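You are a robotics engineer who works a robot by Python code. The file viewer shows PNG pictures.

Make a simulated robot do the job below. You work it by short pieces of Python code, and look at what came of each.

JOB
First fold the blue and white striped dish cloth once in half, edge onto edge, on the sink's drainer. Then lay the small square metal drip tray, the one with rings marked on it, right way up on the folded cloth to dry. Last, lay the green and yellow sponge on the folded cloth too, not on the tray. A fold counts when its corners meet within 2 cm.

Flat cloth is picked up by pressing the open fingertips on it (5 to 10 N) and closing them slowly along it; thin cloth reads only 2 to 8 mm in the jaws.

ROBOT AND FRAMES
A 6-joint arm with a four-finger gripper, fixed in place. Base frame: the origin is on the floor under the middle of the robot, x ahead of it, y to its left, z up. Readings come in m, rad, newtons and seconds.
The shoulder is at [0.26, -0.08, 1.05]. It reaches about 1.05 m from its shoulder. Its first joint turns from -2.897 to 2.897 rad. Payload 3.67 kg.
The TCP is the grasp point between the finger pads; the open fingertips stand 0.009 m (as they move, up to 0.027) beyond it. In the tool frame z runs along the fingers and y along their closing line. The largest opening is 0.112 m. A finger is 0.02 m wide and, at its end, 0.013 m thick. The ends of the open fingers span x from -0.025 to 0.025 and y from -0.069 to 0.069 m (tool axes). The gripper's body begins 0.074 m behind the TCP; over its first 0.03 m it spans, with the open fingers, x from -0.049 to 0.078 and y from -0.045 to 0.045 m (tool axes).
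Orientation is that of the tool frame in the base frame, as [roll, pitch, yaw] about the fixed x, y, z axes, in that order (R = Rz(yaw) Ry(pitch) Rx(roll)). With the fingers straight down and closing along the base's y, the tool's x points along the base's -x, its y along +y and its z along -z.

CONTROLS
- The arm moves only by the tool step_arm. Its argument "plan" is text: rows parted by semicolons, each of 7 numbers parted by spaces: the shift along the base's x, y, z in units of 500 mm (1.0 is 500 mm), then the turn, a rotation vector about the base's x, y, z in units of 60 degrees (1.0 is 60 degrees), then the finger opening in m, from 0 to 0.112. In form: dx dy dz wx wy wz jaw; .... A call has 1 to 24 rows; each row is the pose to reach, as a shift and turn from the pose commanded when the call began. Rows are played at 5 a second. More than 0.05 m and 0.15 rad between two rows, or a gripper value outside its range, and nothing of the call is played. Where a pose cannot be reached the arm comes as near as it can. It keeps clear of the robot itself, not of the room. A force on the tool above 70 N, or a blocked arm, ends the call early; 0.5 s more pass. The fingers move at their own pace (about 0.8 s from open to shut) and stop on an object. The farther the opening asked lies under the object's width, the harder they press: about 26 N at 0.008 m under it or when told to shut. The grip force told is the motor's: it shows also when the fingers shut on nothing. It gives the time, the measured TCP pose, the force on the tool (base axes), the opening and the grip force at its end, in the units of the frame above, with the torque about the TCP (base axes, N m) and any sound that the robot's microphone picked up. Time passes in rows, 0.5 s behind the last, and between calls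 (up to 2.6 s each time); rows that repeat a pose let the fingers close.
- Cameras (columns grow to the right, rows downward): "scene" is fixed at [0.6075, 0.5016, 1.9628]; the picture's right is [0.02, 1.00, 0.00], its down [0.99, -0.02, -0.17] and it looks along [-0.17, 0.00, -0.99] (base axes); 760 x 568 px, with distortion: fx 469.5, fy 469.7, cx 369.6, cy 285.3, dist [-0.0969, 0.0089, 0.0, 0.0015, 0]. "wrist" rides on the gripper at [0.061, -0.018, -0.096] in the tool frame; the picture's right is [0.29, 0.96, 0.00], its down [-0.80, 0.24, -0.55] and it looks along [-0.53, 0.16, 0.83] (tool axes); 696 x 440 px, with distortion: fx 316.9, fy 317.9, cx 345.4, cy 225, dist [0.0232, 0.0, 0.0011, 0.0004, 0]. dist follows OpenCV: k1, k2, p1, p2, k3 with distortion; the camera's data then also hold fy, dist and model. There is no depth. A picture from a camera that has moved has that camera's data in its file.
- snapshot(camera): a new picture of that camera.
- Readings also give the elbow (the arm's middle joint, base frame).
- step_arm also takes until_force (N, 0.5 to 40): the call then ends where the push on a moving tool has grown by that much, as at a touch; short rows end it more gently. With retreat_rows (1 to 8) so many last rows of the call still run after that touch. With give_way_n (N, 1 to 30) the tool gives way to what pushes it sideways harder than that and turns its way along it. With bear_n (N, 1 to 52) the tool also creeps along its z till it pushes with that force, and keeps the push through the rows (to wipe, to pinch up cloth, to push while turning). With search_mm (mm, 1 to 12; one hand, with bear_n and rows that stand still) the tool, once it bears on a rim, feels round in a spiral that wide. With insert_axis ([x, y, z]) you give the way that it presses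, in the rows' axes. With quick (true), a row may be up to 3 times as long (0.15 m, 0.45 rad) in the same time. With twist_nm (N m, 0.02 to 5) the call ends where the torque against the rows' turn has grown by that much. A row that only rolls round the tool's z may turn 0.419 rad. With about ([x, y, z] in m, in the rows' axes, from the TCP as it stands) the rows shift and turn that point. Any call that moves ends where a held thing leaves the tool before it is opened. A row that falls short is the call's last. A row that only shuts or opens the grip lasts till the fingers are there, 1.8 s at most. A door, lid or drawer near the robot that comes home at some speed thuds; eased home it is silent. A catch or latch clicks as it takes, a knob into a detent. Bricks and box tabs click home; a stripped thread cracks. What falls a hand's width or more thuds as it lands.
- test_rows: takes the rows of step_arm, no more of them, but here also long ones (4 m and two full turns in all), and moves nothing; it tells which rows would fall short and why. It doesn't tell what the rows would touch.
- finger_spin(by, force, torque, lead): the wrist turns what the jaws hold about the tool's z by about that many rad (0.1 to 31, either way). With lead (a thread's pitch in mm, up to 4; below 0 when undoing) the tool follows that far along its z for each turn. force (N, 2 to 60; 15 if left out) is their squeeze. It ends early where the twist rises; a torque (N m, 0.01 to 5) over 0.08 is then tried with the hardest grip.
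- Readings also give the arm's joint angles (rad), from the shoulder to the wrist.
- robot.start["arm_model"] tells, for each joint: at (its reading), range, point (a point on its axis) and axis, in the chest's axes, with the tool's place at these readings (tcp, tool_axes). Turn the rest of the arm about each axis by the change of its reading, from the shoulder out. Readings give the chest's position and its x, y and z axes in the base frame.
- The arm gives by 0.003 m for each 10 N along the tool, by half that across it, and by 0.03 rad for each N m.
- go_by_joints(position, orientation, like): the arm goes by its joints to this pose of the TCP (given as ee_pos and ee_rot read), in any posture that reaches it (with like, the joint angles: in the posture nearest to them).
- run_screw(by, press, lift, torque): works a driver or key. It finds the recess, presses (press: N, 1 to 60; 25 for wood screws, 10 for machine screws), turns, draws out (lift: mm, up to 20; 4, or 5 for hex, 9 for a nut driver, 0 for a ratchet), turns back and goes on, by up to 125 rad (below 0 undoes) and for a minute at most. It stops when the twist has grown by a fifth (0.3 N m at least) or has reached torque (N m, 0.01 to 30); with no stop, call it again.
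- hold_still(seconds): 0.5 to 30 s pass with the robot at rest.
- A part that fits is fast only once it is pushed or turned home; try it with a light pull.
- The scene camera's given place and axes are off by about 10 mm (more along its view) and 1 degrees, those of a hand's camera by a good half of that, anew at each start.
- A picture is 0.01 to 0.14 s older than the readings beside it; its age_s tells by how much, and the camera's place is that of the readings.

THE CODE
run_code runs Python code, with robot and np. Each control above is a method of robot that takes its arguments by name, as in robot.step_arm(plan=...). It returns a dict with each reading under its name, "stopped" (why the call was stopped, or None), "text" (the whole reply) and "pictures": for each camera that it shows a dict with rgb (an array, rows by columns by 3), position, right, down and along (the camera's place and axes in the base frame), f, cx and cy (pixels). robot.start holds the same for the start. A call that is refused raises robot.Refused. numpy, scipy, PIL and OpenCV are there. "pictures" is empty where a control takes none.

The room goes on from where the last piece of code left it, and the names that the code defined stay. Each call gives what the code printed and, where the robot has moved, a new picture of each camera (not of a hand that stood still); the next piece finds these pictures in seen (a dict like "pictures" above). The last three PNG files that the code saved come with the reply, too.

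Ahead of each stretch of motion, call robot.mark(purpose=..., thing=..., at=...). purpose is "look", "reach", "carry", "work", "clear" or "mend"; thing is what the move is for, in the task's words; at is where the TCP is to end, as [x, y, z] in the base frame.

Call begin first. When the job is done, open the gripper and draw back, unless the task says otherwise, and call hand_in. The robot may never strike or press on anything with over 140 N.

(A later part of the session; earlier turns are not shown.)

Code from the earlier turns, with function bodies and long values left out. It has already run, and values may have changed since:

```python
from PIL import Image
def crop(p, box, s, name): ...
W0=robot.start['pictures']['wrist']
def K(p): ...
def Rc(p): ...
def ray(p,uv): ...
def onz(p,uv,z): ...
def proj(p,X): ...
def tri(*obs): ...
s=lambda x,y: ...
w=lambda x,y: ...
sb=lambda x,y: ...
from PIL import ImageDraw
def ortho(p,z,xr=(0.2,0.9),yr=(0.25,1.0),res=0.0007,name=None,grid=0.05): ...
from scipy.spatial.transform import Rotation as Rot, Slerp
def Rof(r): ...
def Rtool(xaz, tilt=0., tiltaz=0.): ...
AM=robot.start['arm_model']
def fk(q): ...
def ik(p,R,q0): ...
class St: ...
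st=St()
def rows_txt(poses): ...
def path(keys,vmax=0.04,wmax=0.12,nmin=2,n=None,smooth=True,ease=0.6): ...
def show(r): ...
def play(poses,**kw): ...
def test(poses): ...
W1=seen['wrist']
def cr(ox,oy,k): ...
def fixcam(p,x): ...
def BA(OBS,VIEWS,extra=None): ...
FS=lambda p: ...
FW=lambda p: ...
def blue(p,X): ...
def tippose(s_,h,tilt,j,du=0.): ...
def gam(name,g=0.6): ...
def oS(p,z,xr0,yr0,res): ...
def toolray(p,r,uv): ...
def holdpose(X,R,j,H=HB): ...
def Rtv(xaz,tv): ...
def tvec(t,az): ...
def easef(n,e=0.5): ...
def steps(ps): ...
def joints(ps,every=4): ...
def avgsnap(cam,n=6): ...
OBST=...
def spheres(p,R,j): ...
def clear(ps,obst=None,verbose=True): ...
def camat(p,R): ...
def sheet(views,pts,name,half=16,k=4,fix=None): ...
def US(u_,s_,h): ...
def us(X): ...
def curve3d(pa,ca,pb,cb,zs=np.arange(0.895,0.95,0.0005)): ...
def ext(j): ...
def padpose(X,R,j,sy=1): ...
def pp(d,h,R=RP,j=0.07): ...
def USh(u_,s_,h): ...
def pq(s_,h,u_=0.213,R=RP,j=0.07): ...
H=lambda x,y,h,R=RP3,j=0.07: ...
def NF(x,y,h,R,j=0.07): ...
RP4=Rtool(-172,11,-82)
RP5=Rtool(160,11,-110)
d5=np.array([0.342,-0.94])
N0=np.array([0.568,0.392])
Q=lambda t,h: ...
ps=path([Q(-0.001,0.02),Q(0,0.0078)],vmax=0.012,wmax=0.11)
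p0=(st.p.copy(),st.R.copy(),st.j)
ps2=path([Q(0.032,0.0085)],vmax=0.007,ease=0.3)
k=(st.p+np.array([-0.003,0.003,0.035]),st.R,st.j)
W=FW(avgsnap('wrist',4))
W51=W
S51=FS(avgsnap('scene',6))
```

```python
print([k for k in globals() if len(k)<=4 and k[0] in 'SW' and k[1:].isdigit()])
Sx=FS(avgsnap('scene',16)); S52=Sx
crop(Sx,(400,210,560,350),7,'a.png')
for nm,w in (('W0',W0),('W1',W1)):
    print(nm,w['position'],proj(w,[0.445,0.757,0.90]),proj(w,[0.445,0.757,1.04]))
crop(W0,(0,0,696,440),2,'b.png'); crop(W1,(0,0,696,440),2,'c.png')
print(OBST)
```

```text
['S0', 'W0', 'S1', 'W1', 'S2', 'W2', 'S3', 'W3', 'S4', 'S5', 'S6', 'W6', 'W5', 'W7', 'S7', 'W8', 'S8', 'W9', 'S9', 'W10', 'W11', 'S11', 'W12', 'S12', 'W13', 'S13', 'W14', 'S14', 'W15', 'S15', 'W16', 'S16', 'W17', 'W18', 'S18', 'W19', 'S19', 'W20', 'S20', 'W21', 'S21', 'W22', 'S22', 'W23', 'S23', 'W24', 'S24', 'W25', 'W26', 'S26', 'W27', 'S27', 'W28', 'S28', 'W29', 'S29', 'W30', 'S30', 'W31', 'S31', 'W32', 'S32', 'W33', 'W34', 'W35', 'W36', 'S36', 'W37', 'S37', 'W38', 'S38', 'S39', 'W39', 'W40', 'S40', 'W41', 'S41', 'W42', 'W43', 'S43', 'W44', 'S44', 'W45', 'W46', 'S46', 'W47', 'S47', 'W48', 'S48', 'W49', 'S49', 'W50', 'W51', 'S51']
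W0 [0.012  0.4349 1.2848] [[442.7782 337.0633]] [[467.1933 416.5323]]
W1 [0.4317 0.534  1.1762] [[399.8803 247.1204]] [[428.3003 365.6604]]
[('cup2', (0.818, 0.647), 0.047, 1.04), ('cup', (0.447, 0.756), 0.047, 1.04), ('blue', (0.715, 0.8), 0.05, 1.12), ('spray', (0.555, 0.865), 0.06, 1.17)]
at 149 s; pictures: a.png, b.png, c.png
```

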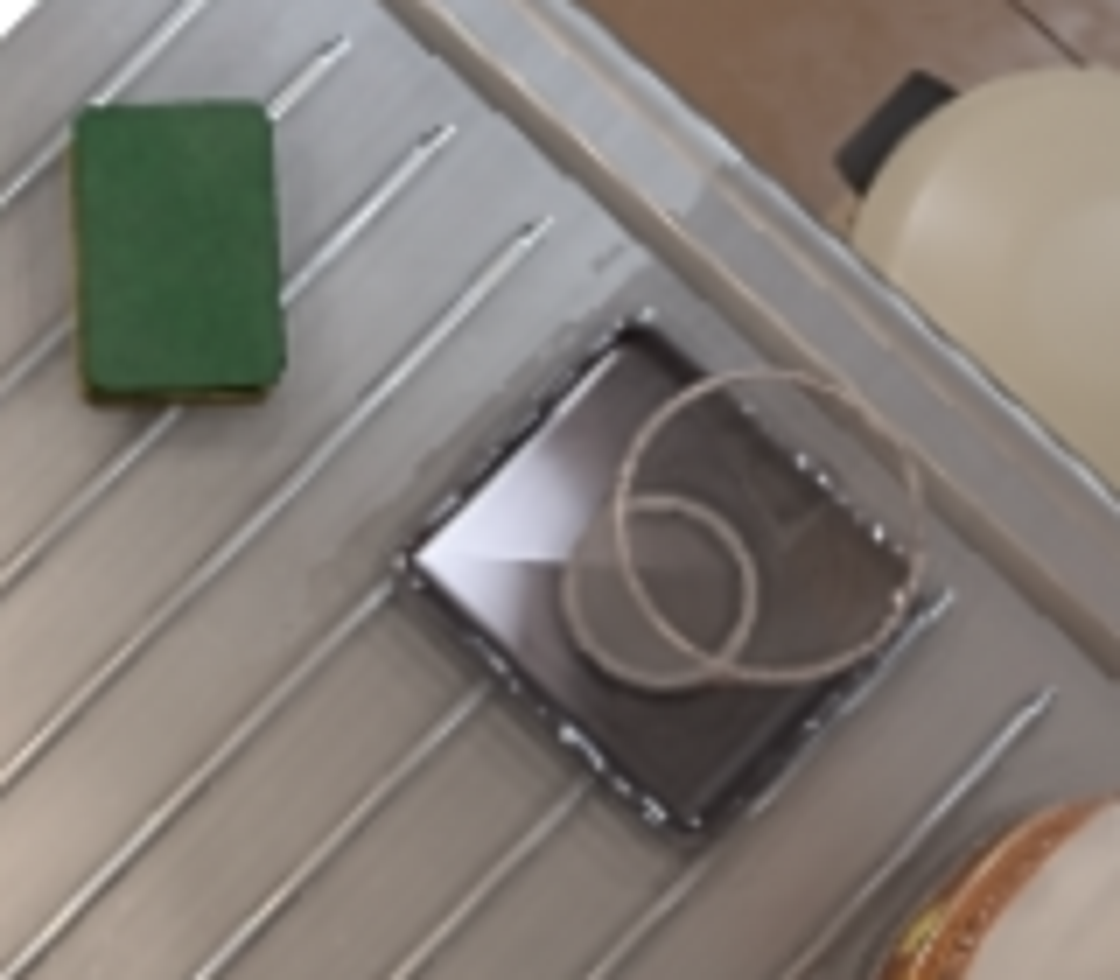

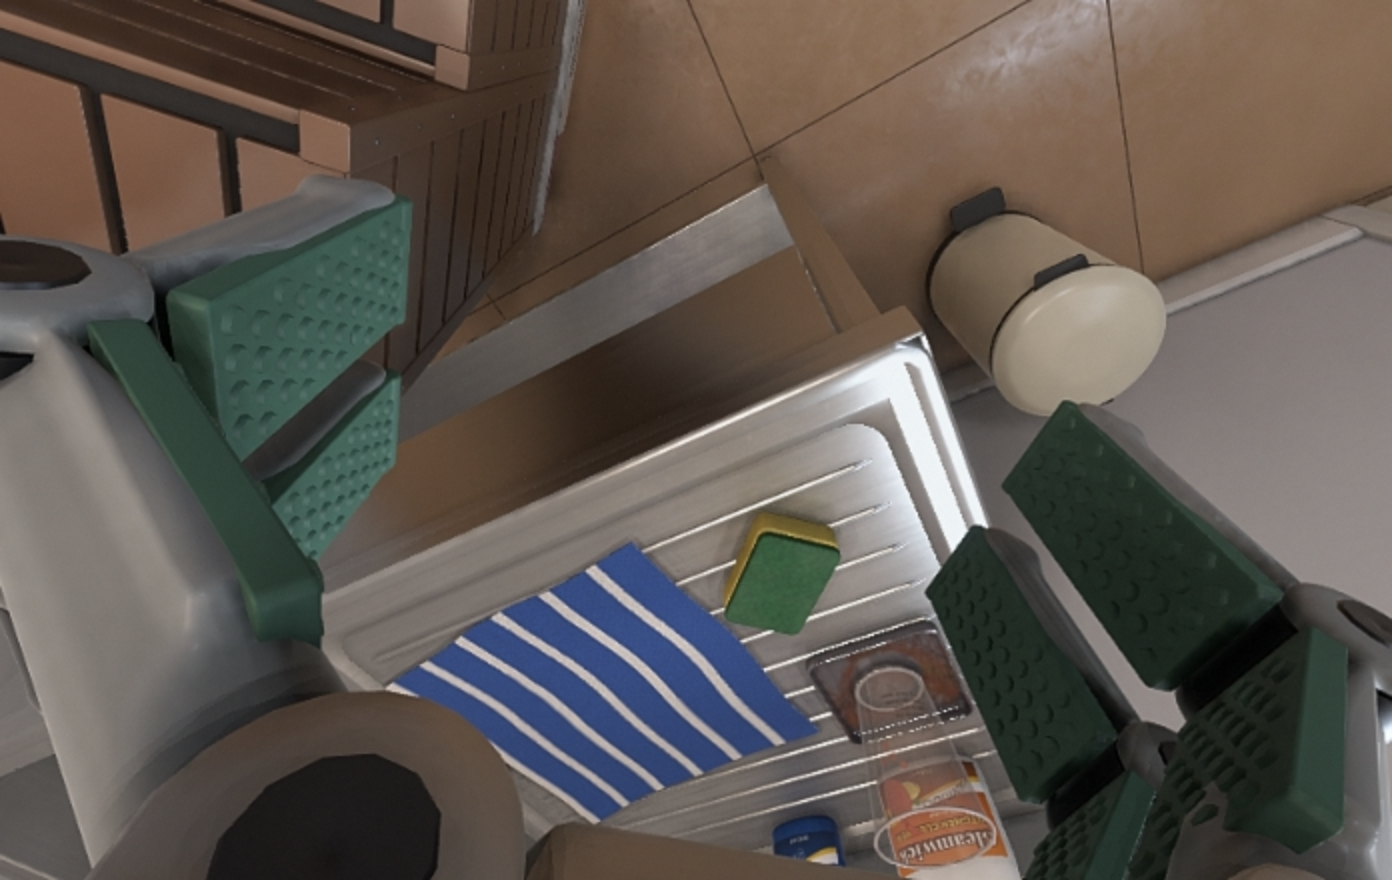

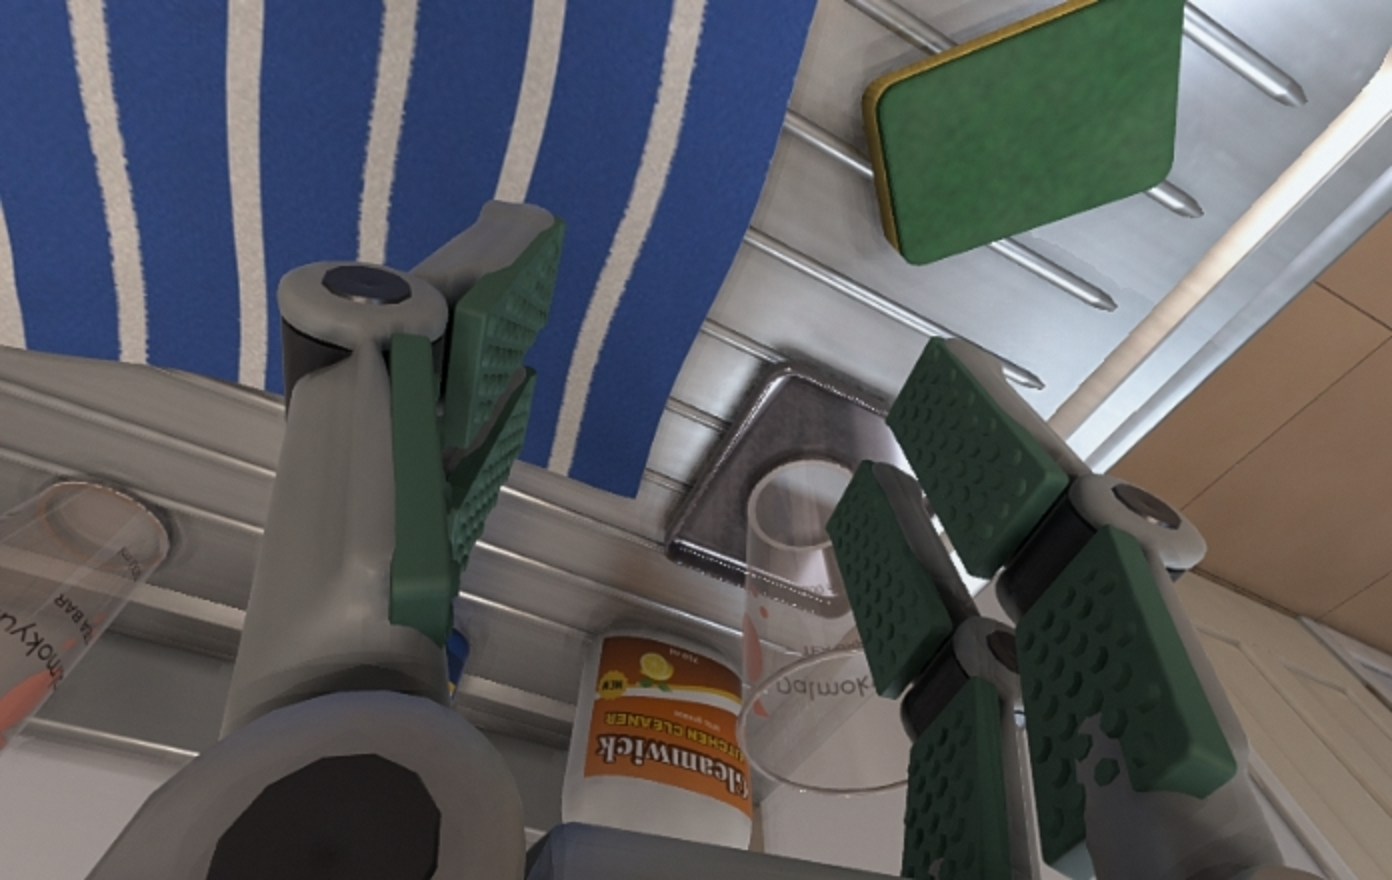

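```python
from scipy.optimize import least_squares
s7=lambda q:(400+(q[0]+0.5)/7-0.5,210+(q[1]+0.5)/7-0.5)
w2=lambda q:((q[0]+0.5)/2-0.5,(q[1]+0.5)/2-0.5)
rim=[(S52,s7(q)) for q in [(622,520),(665,413),(770,373),(875,415),(920,535),(880,635),(770,682),(668,640)]]+[(W1,w2(q)) for q in [(740,725),(835,793),(850,650),(770,678),(775,778),(900,783)]]+[(W0,w2(q)) for q in [(877,840),(996,832),(935,808),(938,872)]]
base=[(S52,s7(q)) for q in [(570,590),(660,498),(752,595),(662,686),(728,528),(598,660)]]+[(W1,w2(q)) for q in [(750,505),(810,460),(800,547)]]+[(W0,w2(q)) for q in [(855,692),(925,682),(888,665),(892,709)]]
def fitc(obs,x0):
    f=lambda x:[np.hypot(*(onz(p,uv,x[2])[:2]-x[:2]))-x[3] for p,uv in obs]
    s=least_squares(f,x0); return s.x,np.round(np.array(s.fun)*1000,1)
print(fitc(rim,[0.447,0.757,1.04,0.045])); print(fitc(base,[0.447,0.757,0.9,0.03]))
# finger geometry from W0
r0=robot.start; R0=Rof(r0); p0=np.array(r0['ee_pos']); print(r0.keys())
for q in [(1066,403),(1004,486),(1280,597),(1168,690),(975,527),(927,592),(1117,738),(1032,802)]:
    o,d=ray(W0,w2(q)); ot=R0.T@(o-p0); dt=R0.T@d
    print(q,(ot+dt*(0.056-ot[1])/dt[1]).round(4))
crop(W1,(320,165,480,325),6,'b.png'); gam('b.png',0.7); crop(W0,(390,295,510,390),8,'c.png'); gam('c.png',0.7)
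```

```text
(array([0.4491, 0.7552, 1.0419, 0.0433]), array([-1.7, -1.2, -0.2,  1.2, -0. ,  0.9,  2.2,  1.7, -4. , -5.2,  4.1,
        1.2, -7. , -3.7, -3.1,  3.9,  0.1, 11. ]))
(array([0.4475, 0.756 , 0.9122, 0.0305]), array([-0.8, -1.9, -1.4,  1.9, -1.4,  1.7, -4.3,  1.2, -2.9, -0.7,  3.7,
        1.5,  3.5]))
dict_keys(['stopped', 'text', 'time_s', 'ee_pos', 'ee_rot', 'contact_force', 'ft_torque', 'finger_gap', 'gripper_force', 'joint angles', 'elbow', 'chest position', 'chest axes', 'pictures', 'arm_model'])
(1066, 403) [ 0.0289  0.056  -0.0047]
(1004, 486) [ 0.0107  0.056  -0.0043]
(1280, 597) [ 0.0301  0.056  -0.0484]
(1168, 690) [ 0.0133  0.056  -0.0482]
(975, 527) [ 0.0007  0.056  -0.0044]
(927, 592) [-0.0177  0.056  -0.004 ]
(1117, 738) [ 0.0035  0.056  -0.0485]
(1032, 802) [-0.0147  0.056  -0.0475]
at 149 s; pictures: b.png, c.png
```

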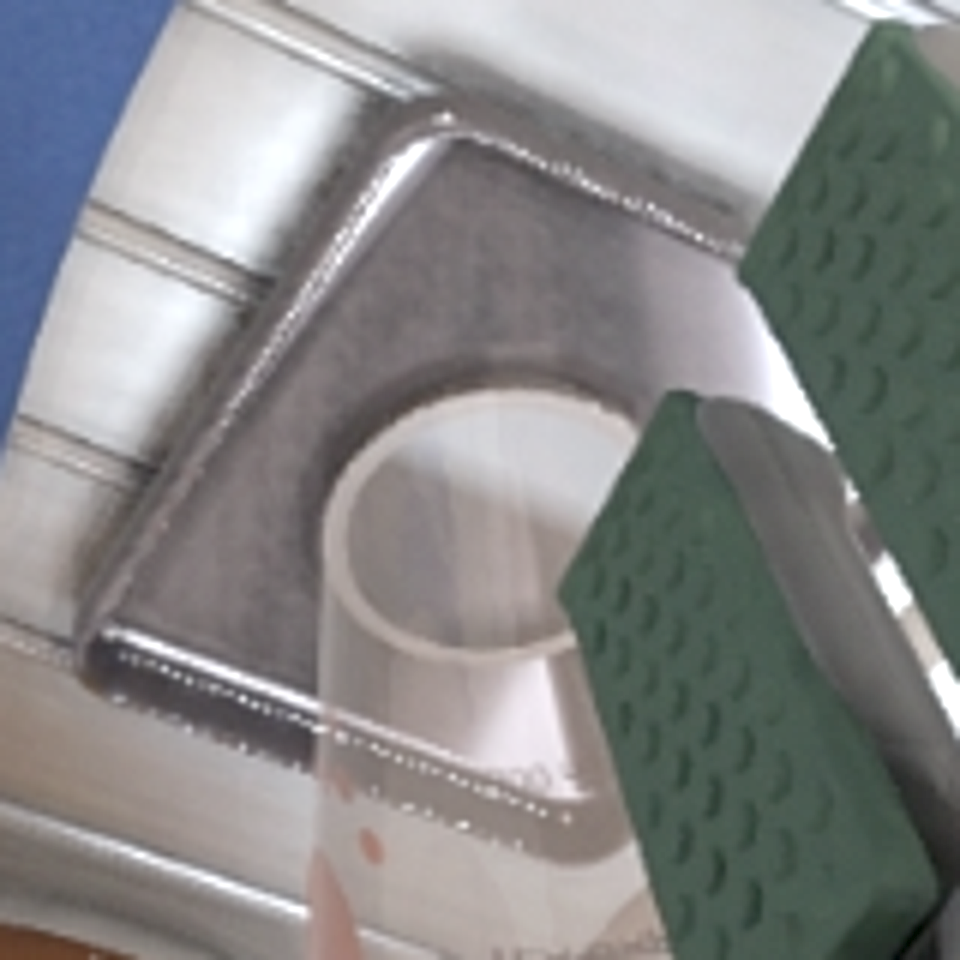

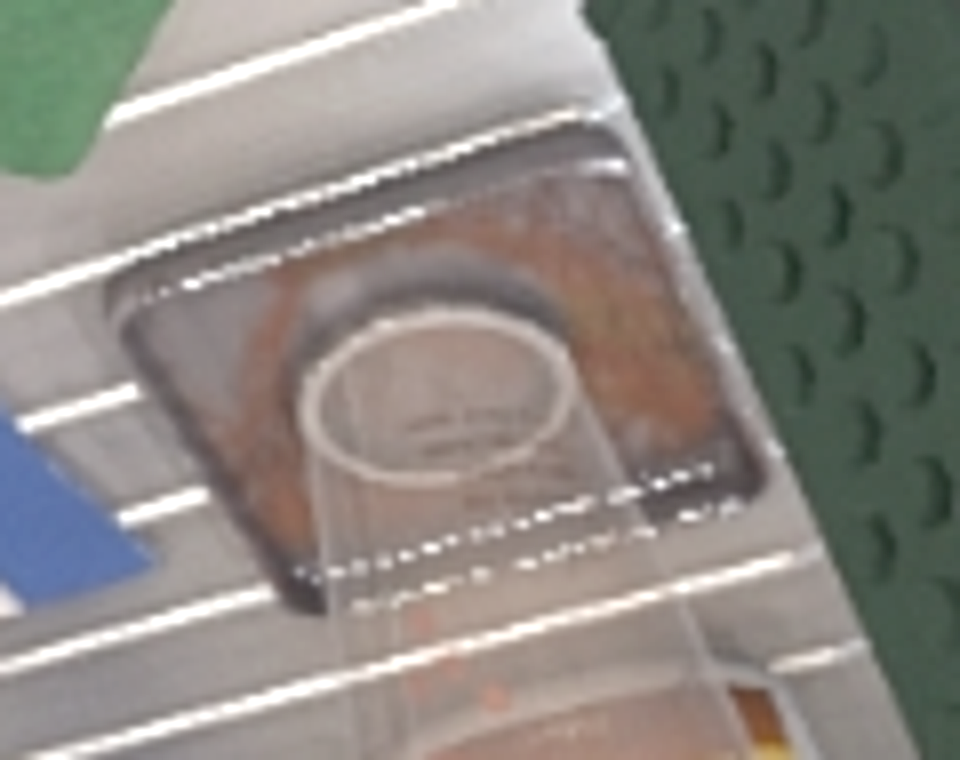

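```python
r=st.last; Rm=Rof(r); pm=np.array(r['ee_pos'])
for q in [(936,338),(888,420),(1068,482),(985,578),(866,463),(828,527),(950,627),(882,695),(1118,527),(1020,610),(1232,770),(1132,790)]:
    o,d=ray(W51,w2(q)); ot=Rm.T@(o-pm); dt=Rm.T@d
    print(q,(ot+dt*(0.0353-ot[1])/dt[1]).round(4))
print(r0['finger_gap'], Rm.T@(W51['position']-pm))
ortho(S52,0.895,xr=(0.25,0.75),yr=(0.40,0.90),res=0.0005,name='a.png')
```

```text
(936, 338) [0.0238 0.0353 0.021 ]
(888, 420) [0.0048 0.0353 0.0216]
(1068, 482) [ 0.0256  0.0353 -0.027 ]
(985, 578) [ 0.0077  0.0353 -0.026 ]
(866, 463) [-0.0057  0.0353  0.0207]
(828, 527) [-0.0249  0.0353  0.0216]
(950, 627) [-0.0021  0.0353 -0.0265]
(882, 695) [-0.0225  0.0353 -0.0239]
(1118, 527) [ 0.0267  0.0353 -0.0366]
(1020, 610) [ 0.0102  0.0353 -0.034 ]
(1232, 770) [ 0.0206  0.0353 -0.0601]
(1132, 790) [ 0.0111  0.0353 -0.0569]
0.1118 [ 0.056  -0.0218 -0.0905]
at 149 s; pictures: a.png
```

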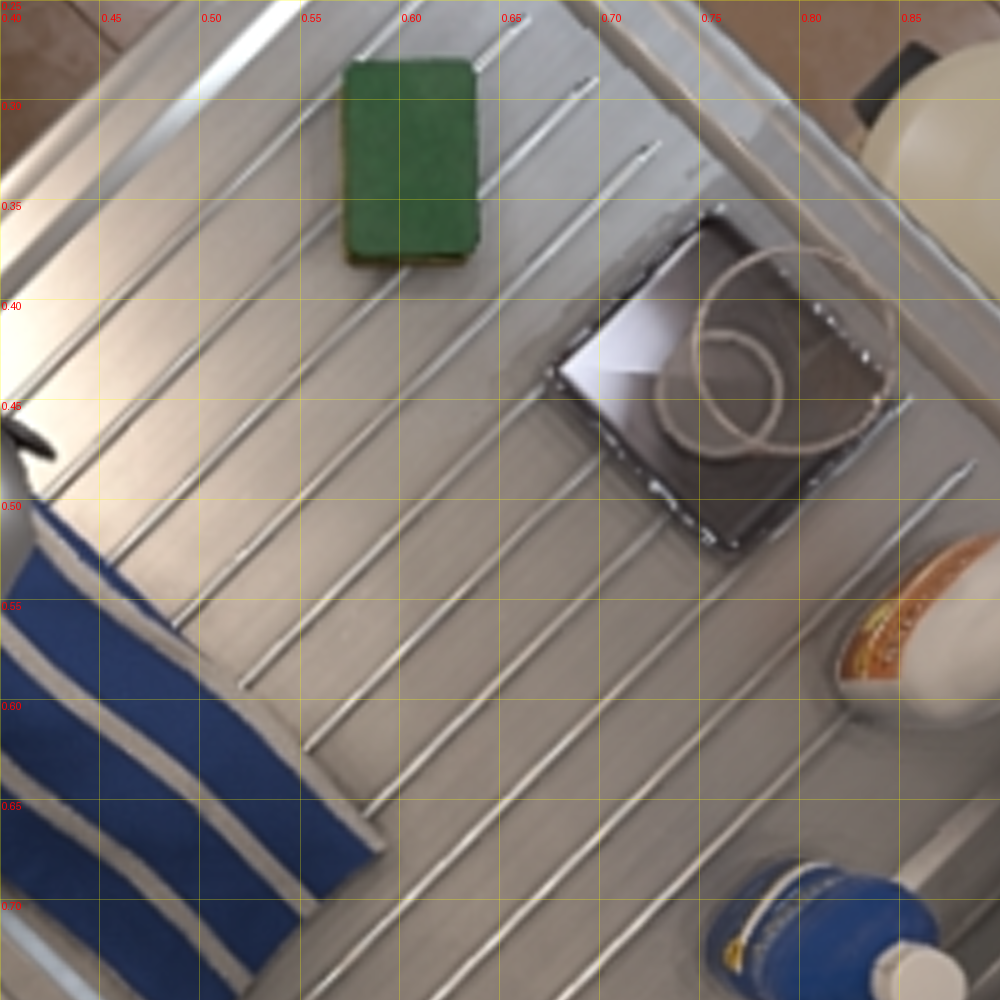

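```python
W0c,W1c=FW(W0),FW(W1)
sub=lambda L:[(W0c if p is W0 else W1c if p is W1 else p,uv) for p,uv in L]
print(fitc(sub(rim),[0.447,0.757,1.04,0.045])); print(fitc(sub(base),[0.447,0.757,0.9,0.03]))
q0=st.last['joint angles']
for xaz in (240,257,275):
    for lean in (15,20,25,30,35,40):
        R=Rtool(xaz,lean,xaz-180)
        out=[]
        for z in (1.02,1.07):
            q,e=ik(np.array([0.448,0.756,z]),R,[-1.4,1.0,0,0.8,-0.2,1.0,0.3]); out.append((round(e,4),np.round(q[[1,3,4,5,6]],2).tolist()))
        print(xaz,lean,out)
print(AM['range'])
for lean in (0,3,6,9,12):
    for P in ([0.396,0.715,0.925],[0.41,0.70,0.925],[0.41,0.70,0.96]):
        q,e=ik(np.array(P),Rtool(315,lean,45),[-1.4,1.0,0,0.8,-0.2,1.0,-0.6]); print(lean,P,round(e,4),np.round(q,2))
```

```text
(array([0.4489, 0.7573, 1.0326, 0.044 ]), array([-2.4, -0.7,  0.9,  2.2,  0. , -0.1,  0.5,  0.1, -1.3, -2.5,  1.3,
        0.9, -2.6, -3.7, -0.9,  0.5,  0.9,  6.9]))
(array([0.4475, 0.7578, 0.9012, 0.0309]), array([-1.8, -0.3, -0.8,  0.1,  0.2, -0.2, -0.5, -0.8, -1.5,  1.6,  0.6,
        1.6,  1.8]))
240 15 [(np.float64(0.0113), [1.23, 0.22, -0.11, 1.43, 0.41]), (np.float64(0.0219), [1.17, 0.22, -0.11, 1.46, 0.41])]
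240 20 [(np.float64(0.0), [1.12, 0.46, -0.15, 1.24, 0.45]), (np.float64(0.0063), [1.17, 0.23, -0.14, 1.41, 0.42])]
240 25 [(np.float64(0.0), [1.0, 0.74, -0.21, 1.01, 0.51]), (np.float64(0.0), [1.01, 0.58, -0.19, 1.15, 0.47])]
240 30 [(np.float64(0.0), [0.93, 0.93, -0.29, 0.83, 0.59]), (np.float64(0.0), [0.92, 0.81, -0.26, 0.95, 0.54])]
240 35 [(np.float64(0.0), [0.87, 1.08, -0.41, 0.67, 0.7]), (np.float64(0.0), [0.85, 0.98, -0.36, 0.78, 0.64])]
240 40 [(np.float64(0.0), [0.83, 1.22, -0.59, 0.52, 0.88]), (np.float64(0.0), [0.8, 1.13, -0.5, 0.62, 0.77])]
257 15 [(np.float64(0.0096), [1.23, 0.21, -0.03, 1.42, 0.09]), (np.float64(0.0202), [1.17, 0.21, -0.03, 1.46, 0.09])]
257 20 [(np.float64(0.0), [1.1, 0.5, -0.03, 1.2, 0.1]), (np.float64(0.004), [1.17, 0.21, -0.03, 1.41, 0.09])]
257 25 [(np.float64(0.0), [0.98, 0.75, -0.05, 0.98, 0.12]), (np.float64(0.0), [0.99, 0.6, -0.05, 1.11, 0.11])]
257 30 [(np.float64(0.0), [0.91, 0.92, -0.07, 0.79, 0.13]), (np.float64(0.0), [0.9, 0.81, -0.06, 0.91, 0.12])]
257 35 [(np.float64(0.0), [0.86, 1.05, -0.1, 0.62, 0.16]), (np.float64(0.0), [0.83, 0.97, -0.09, 0.73, 0.15])]
257 40 [(np.float64(0.0), [0.82, 1.17, -0.15, 0.46, 0.21]), (np.float64(0.0), [0.79, 1.1, -0.12, 0.56, 0.18])]
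275 15 [(np.float64(0.0125), [1.23, 0.19, 0.06, 1.44, -0.24]), (np.float64(0.0231), [1.17, 0.19, 0.06, 1.48, -0.24])]
275 20 [(np.float64(0.0), [1.15, 0.37, 0.09, 1.29, -0.26]), (np.float64(0.0078), [1.17, 0.18, 0.08, 1.43, -0.25])]
275 25 [(np.float64(0.0), [1.01, 0.65, 0.13, 1.05, -0.3]), (np.float64(0.0), [1.03, 0.48, 0.12, 1.2, -0.28])]
275 30 [(np.float64(0.0), [0.94, 0.81, 0.17, 0.88, -0.34]), (np.float64(0.0), [0.93, 0.71, 0.16, 1.0, -0.32])]
275 35 [(np.float64(0.0), [0.89, 0.93, 0.23, 0.74, -0.4]), (np.float64(0.0), [0.87, 0.85, 0.21, 0.84, -0.37])]
275 40 [(np.float64(0.0), [0.85, 1.03, 0.32, 0.61, -0.48]), (np.float64(0.0), [0.82, 0.96, 0.28, 0.7, -0.43])]
[[-2.86234, 2.86234], [-1.46608, 2.05949], [0.0, 0.0], [0.03491, 2.56563], [-2.86234, 2.86234], [-2.00713, 2.00713], [-3.00197, 3.00197]]
0 [0.396, 0.715, 0.925] 0.0052 [-1.49  1.34  0.    0.2  -0.    1.59 -0.87]
0 [0.41, 0.7, 0.925] 0.0 [-1.47  1.23  0.    0.44 -0.    1.48 -0.89]
0 [0.41, 0.7, 0.96] 0.0001 [-1.47  1.29  0.    0.2  -0.    1.65 -0.89]
3 [0.396, 0.715, 0.925] 0.0 [-1.5   1.25  0.    0.4  -0.03  1.46 -0.86]
3 [0.41, 0.7, 0.925] 0.0 [-1.48  1.15  0.    0.61 -0.03  1.35 -0.87]
3 [0.41, 0.7, 0.96] 0.0 [-1.48  1.14  0.    0.53 -0.03  1.43 -0.88]
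6 [0.396, 0.715, 0.925] 0.0 [-1.51  1.16  0.    0.59 -0.07  1.32 -0.83]
6 [0.41, 0.7, 0.925] 0.0 [-1.49  1.09  0.    0.73 -0.07  1.24 -0.85]
6 [0.41, 0.7, 0.96] 0.0 [-1.49  1.08  0.    0.67 -0.07  1.32 -0.85]
9 [0.396, 0.715, 0.925] 0.0 [-1.52  1.1   0.    0.71 -0.11  1.21 -0.81]
9 [0.41, 0.7, 0.925] 0.0 [-1.5   1.05  0.    0.83 -0.11  1.15 -0.82]
9 [0.41, 0.7, 0.96] 0.0 [-1.5   1.03  0.    0.78 -0.11  1.22 -0.83]
12 [0.396, 0.715, 0.925] 0.0 [-1.53  1.06  0.    0.82 -0.16  1.11 -0.77]
12 [0.41, 0.7, 0.925] 0.0 [-1.51  1.01  0.    0.92 -0.16  1.06 -0.78]
12 [0.41, 0.7, 0.96] 0.0 [-1.51  0.99  0.    0.88 -0.15  1.13 -0.79]
at 149 s; pictures: none, as the robot has not moved
```

```python
RC=Rtool(262,30,82)
rimc=np.array([0.448,0.7575,1.033])
gC=rimc+0.012*RC[:,2]
pre=gC-0.068*RC[:,2]
def slerpR(Ra,Rb,t): return Rot.from_rotvec(t*Rot.from_matrix(Rb@Ra.T).as_rotvec()).as_matrix()@Ra
ks=[(np.array([0.515,0.50,1.065]),slerpR(st.R,RC,0.5),0.095),(pre,RC,0.112)]
ps=path(ks,vmax=0.042,wmax=0.135,ease=0.4)
print(len(ps),steps(ps),pre); clear(ps); joints(ps); test(ps)
```

```text
17 (np.float64(0.03132091649394103), 0.13332490917756323) [0.4441 0.7298 1.0815]
{'cup2': (0.227, 11), 'cup': (0.018, 16), 'blue': (0.15, 16), 'spray': (0.06, 16)}
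0 [0.5749 0.3426 0.9792] [-1.08  0.49  0.    1.74 -0.05  1.08  1.39] 0.0 wrist [0.584 0.381 1.212]
4 [0.5468 0.4121 1.0323] [-1.21  0.43  0.    1.67 -0.12  1.05  1.16] 0.0 wrist [0.525 0.422 1.268]
8 [0.5102 0.5139 1.067 ] [-1.33  0.47  0.    1.54 -0.16  0.94  0.82] 0.0 wrist [0.469 0.476 1.297]
12 [0.4728 0.6314 1.0785] [-1.4   0.61  0.    1.31 -0.12  0.83  0.39] 0.0 wrist [0.437 0.544 1.295]
16 [0.4441 0.7298 1.0815] [-1.43  0.8   0.    0.96  0.    0.86 -0.  ] 0.0 wrist [0.428 0.613 1.286]
every row is in reach
at 149 s; pictures: scene, wrist
```

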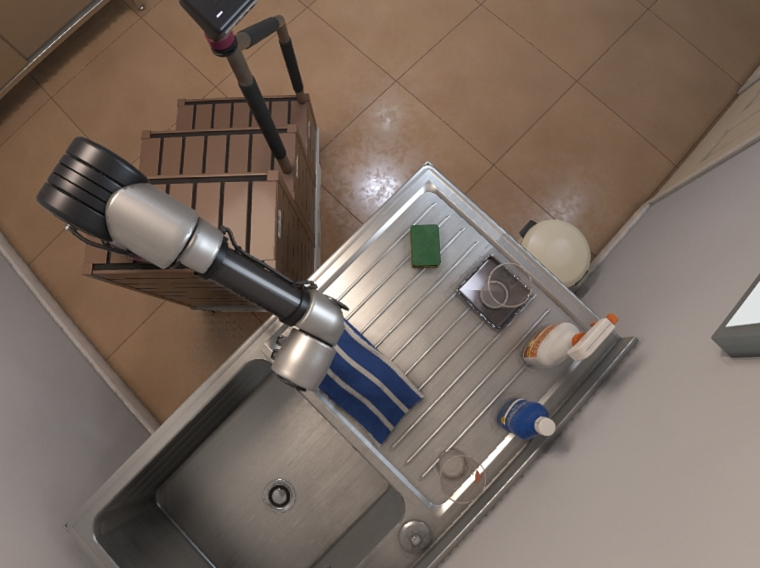

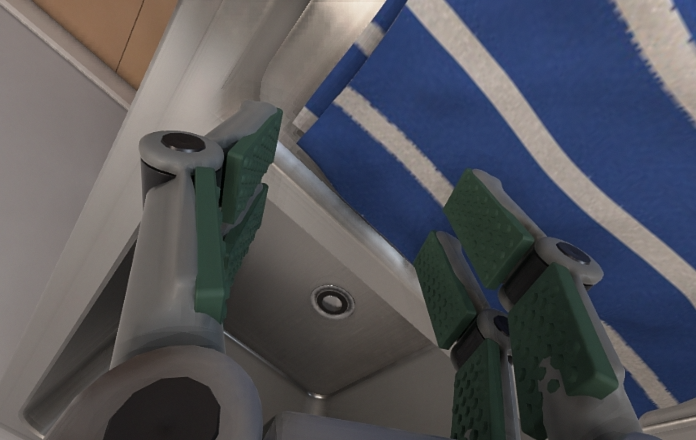

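```python
robot.mark(purpose='reach',thing='clear cup standing in the drip tray',at=gC.round(3).tolist())
r=play(ps)
W=FW(avgsnap('wrist',6)); W53=W; S53=FS(avgsnap('scene',8))
crop(W,(0,0,696,440),2,'b.png'); gam('b.png',0.7)
I=Image.open('b.png'); d=ImageDraw.Draw(I)
th=np.linspace(0,2*np.pi,37)
for c,rr in ((rimc,0.0445),(np.array([0.4475,0.7578,0.901]),0.031)):
    for q in proj(W,c+rr*np.c_[np.cos(th),np.sin(th),0*th])*2+0.5: d.ellipse([q[0]-1.5,q[1]-1.5,q[0]+1.5,q[1]+1.5],fill=(255,0,0))
I.save('b.png')
ortho(S53,0.898,xr=(0.38,0.88),yr=(0.22,0.72),res=0.0005,name='a.png'); gam('a.png',0.75)
```

```text
t 152.5 pos [0.4444, 0.7287, 1.0816] rot [-3.14, 0.525, -1.71] F [0.1, -0.4, -0.8] T [-0.01, 0.01, -0.03] gap 0.112 grip 0.0 stopped None
    joint angles: [-1.431, 0.789, 0.0, 0.974, -0.007, 0.852, 0.003] | joints allow a turn about the tool's z of: [2.967, -2.967]
at 152 s; pictures: scene, wrist, b.png, a.png
```

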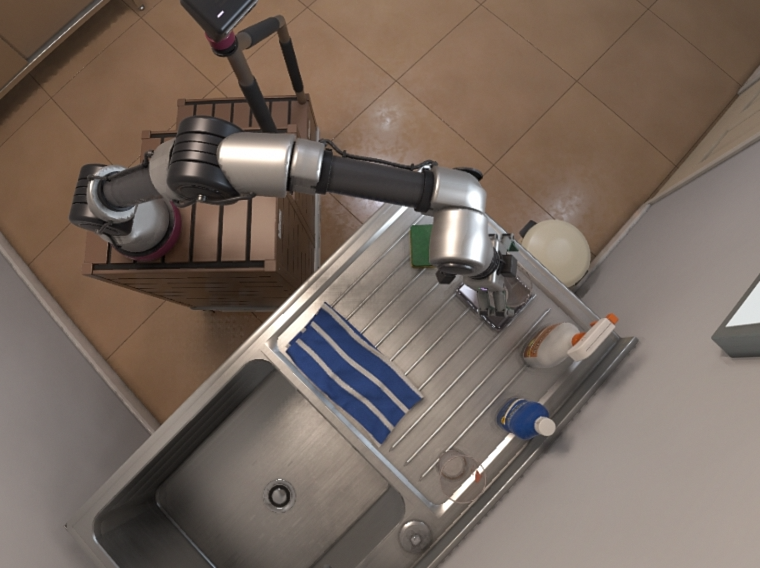

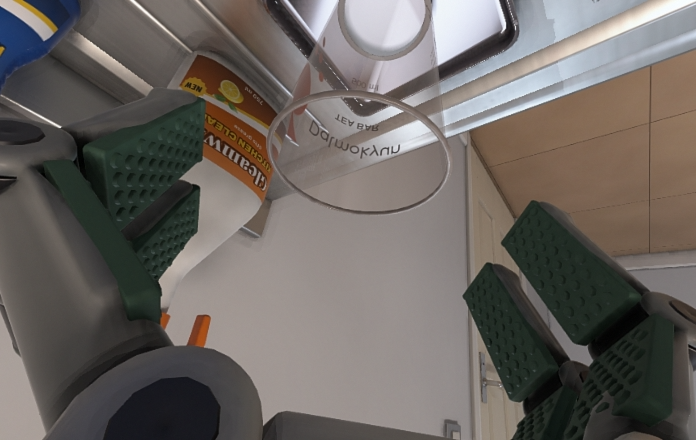

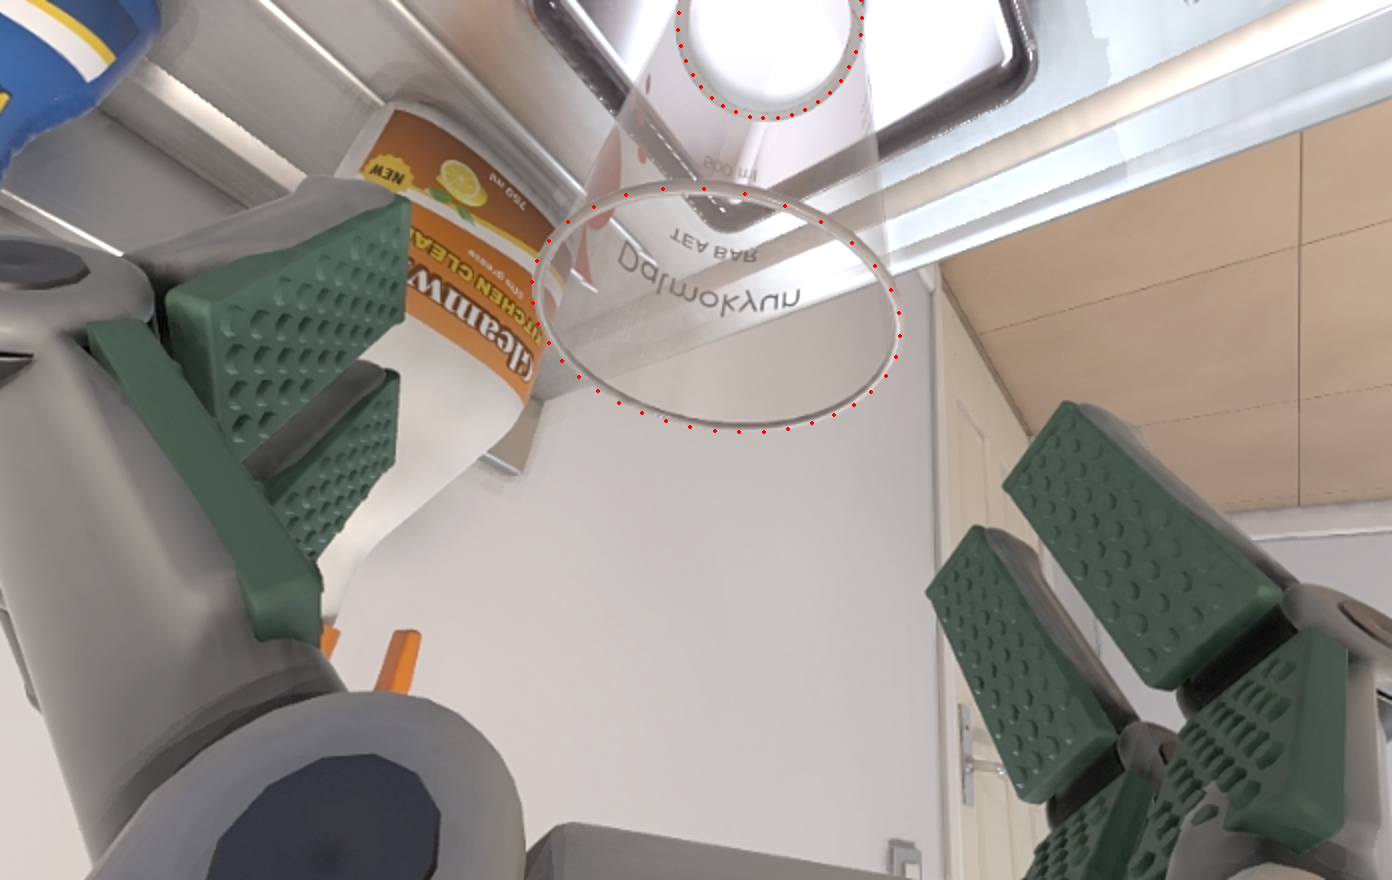

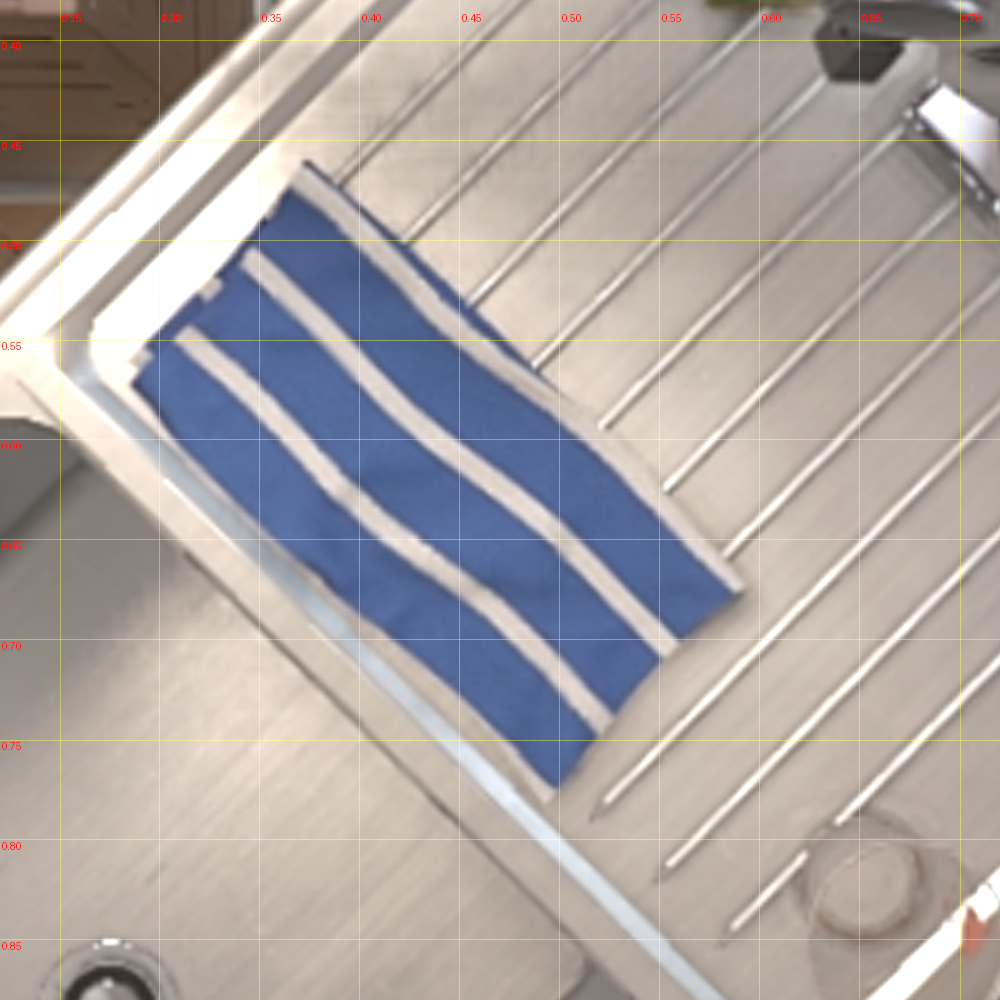

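```python
crop(W53,(255,80,465,225),6,'b.png'); gam('b.png',0.8)
I=Image.open('b.png'); d=ImageDraw.Draw(I)
for c,rr,col in ((np.array([0.4478,0.7575,1.031]),0.045,(255,0,0)),):
    for q in (proj(W53,c+rr*np.c_[np.cos(th),np.sin(th),0*th])-[255,80]+0.5)*6: d.ellipse([q[0]-2,q[1]-2,q[0]+2,q[1]+2],fill=col)
I.save('b.png')
crop(W53,(250,0,530,130),5,'c.png')
```

```text
at 152 s; pictures: b.png, c.png
```

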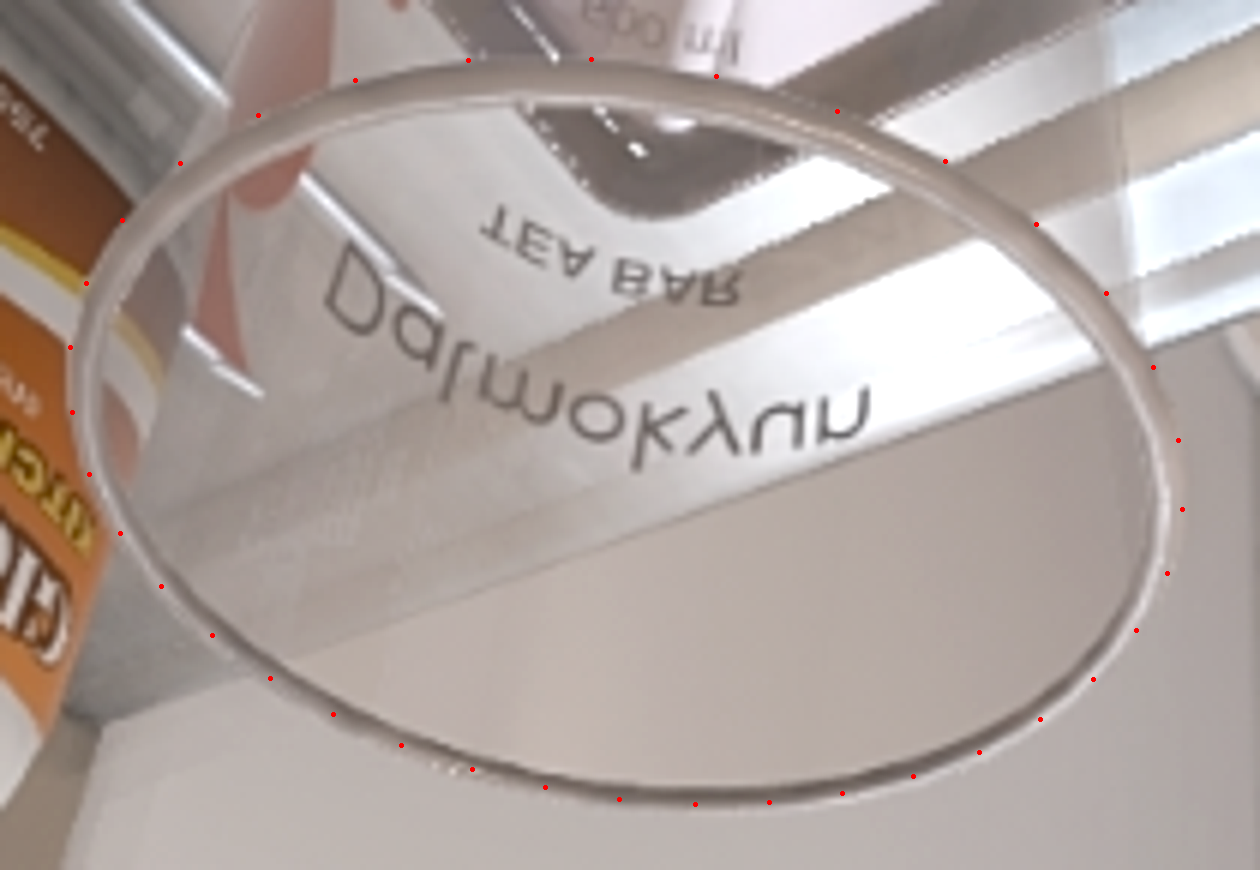

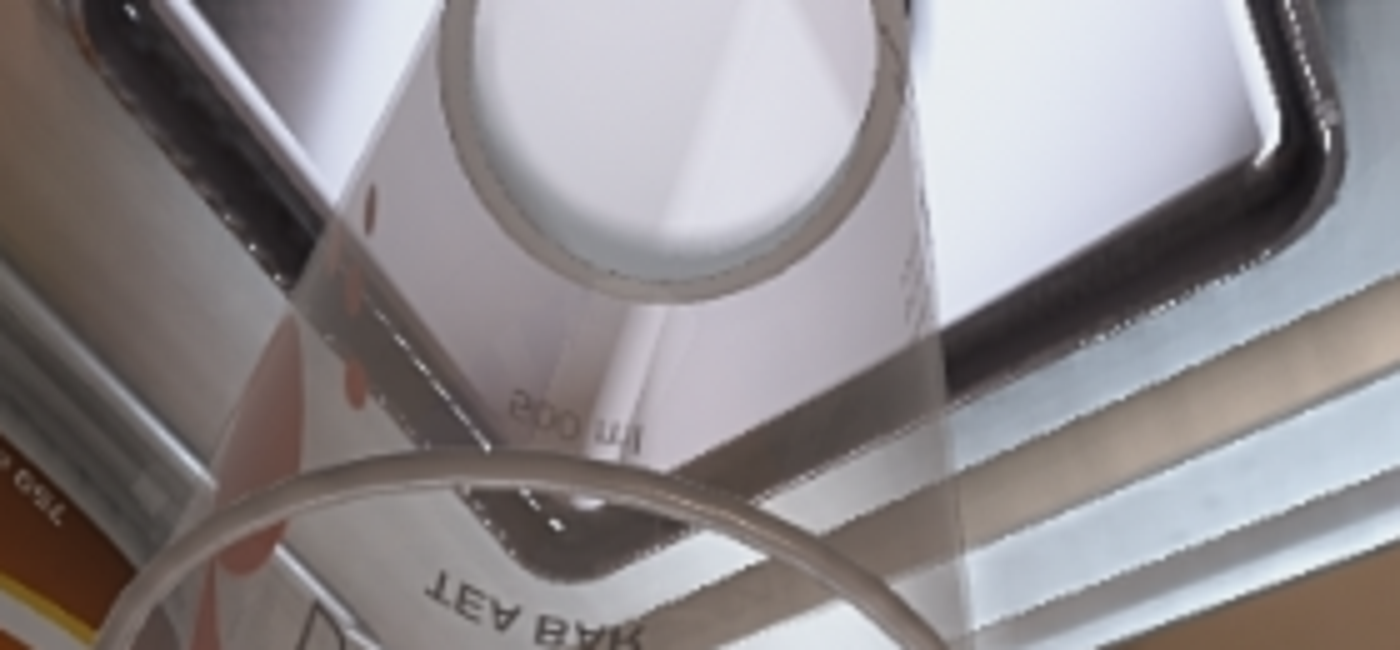

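```python
rimc=np.array([0.4478,0.7575,1.031])
gC=rimc+0.010*RC[:,2]
robot.mark(purpose='reach',thing='clear cup standing in the drip tray',at=gC.round(3).tolist())
ps=path([(gC,RC,0.106)],vmax=0.016)
ps+=[(gC,RC,j) for j in (0.099,0.092,0.086,0.086,0.086)]
r=play(ps)
W=FW(avgsnap('wrist',3)); W54=W
crop(W,(0,0,696,440),2,'b.png'); gam('b.png',0.7)
```

```text
t 155.5 pos [0.4506, 0.7612, 1.022] rot [3.134, 0.527, -1.715] F [-0.3, 0.5, 1.7] T [-0.03, 0.03, 0.02] gap 0.0867 grip 1.7 stopped None
    mean force: [0.36, 0.09, 0.65] | joint angles: [-1.429, 0.927, 0.0, 0.867, 0.003, 0.819, 0.0] | joints allow a turn about the tool's z of: [2.967, -2.967]
at 156 s; pictures: scene, wrist, b.png
```

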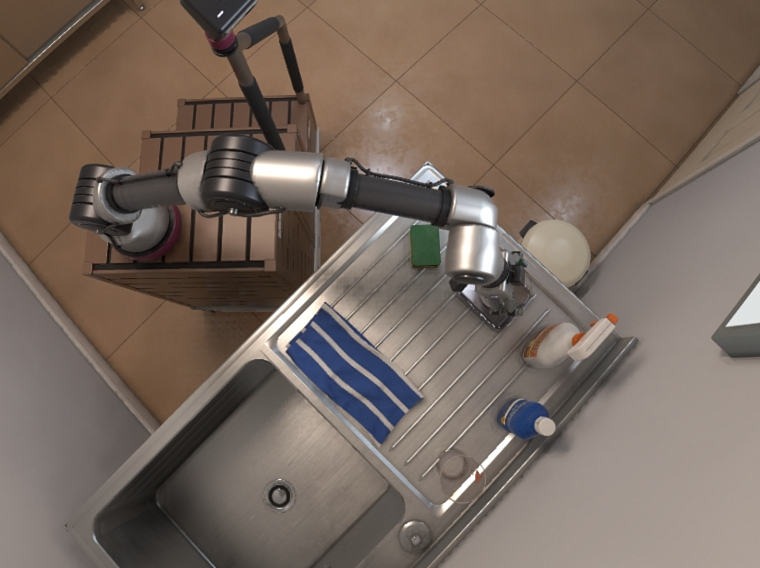

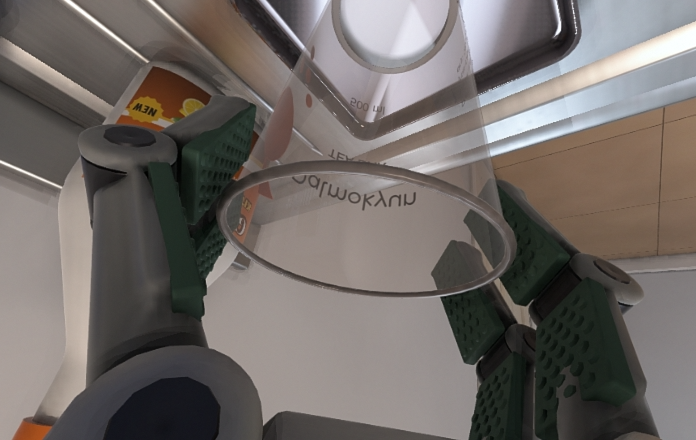

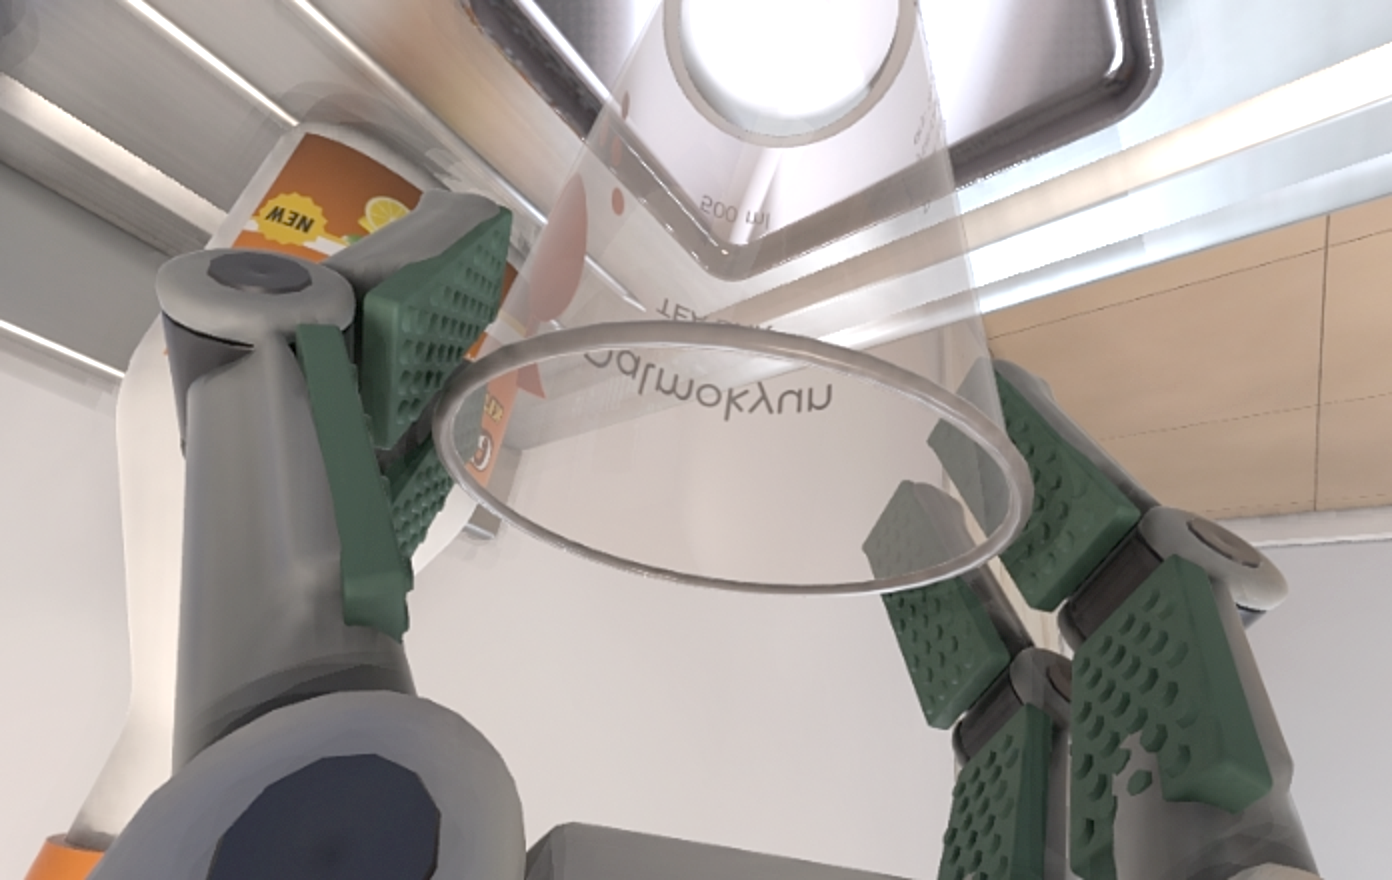

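```python
jC=0.0828
park=np.array([0.405,0.487,0.0])
dP=park-np.array([rimc[0],rimc[1],0])
gP=gC+dP
robot.mark(purpose='carry',thing='clear cup (set aside to free the tray)',at=gP.round(3).tolist())
r=play([(gC,RC,jC)]*2)
print(r['gripper_force'],r['finger_gap'])
if 3<r['gripper_force']<16:
    ks=[(gC+[0,-0.002,0.028],RC,jC),(gC+0.2*dP+[0,0,0.05],RC,jC),(gC+0.8*dP+[0,0,0.045],RC,jC),(gP+[0,0,0.009],RC,jC)]
    ps=path(ks,vmax=0.03,ease=0.8); print(len(ps),steps(ps))
    r=play(ps)
W=FW(avgsnap('wrist',3)); W55=W; S55=FS(avgsnap('scene',12))
crop(W,(0,0,696,440),2,'b.png'); gam('b.png',0.7)
crop(S55,(440,235,560,345),8,'a.png')
```

```text
t 157.2 pos [0.4506, 0.7611, 1.0223] rot [-3.14, 0.527, -1.711] F [-0.5, -0.4, 1.9] T [0.03, -0.01, 0.03] gap 0.0844 grip 2.9 stopped None
    mean force: [0.02, -0.12, 1.51] | joint angles: [-1.431, 0.927, 0.0, 0.867, -0.005, 0.819, 0.005] | joints allow a turn about the tool's z of: [2.967, -2.967]
2.9 0.0844
at 157 s; pictures: scene, wrist, b.png, a.png
```

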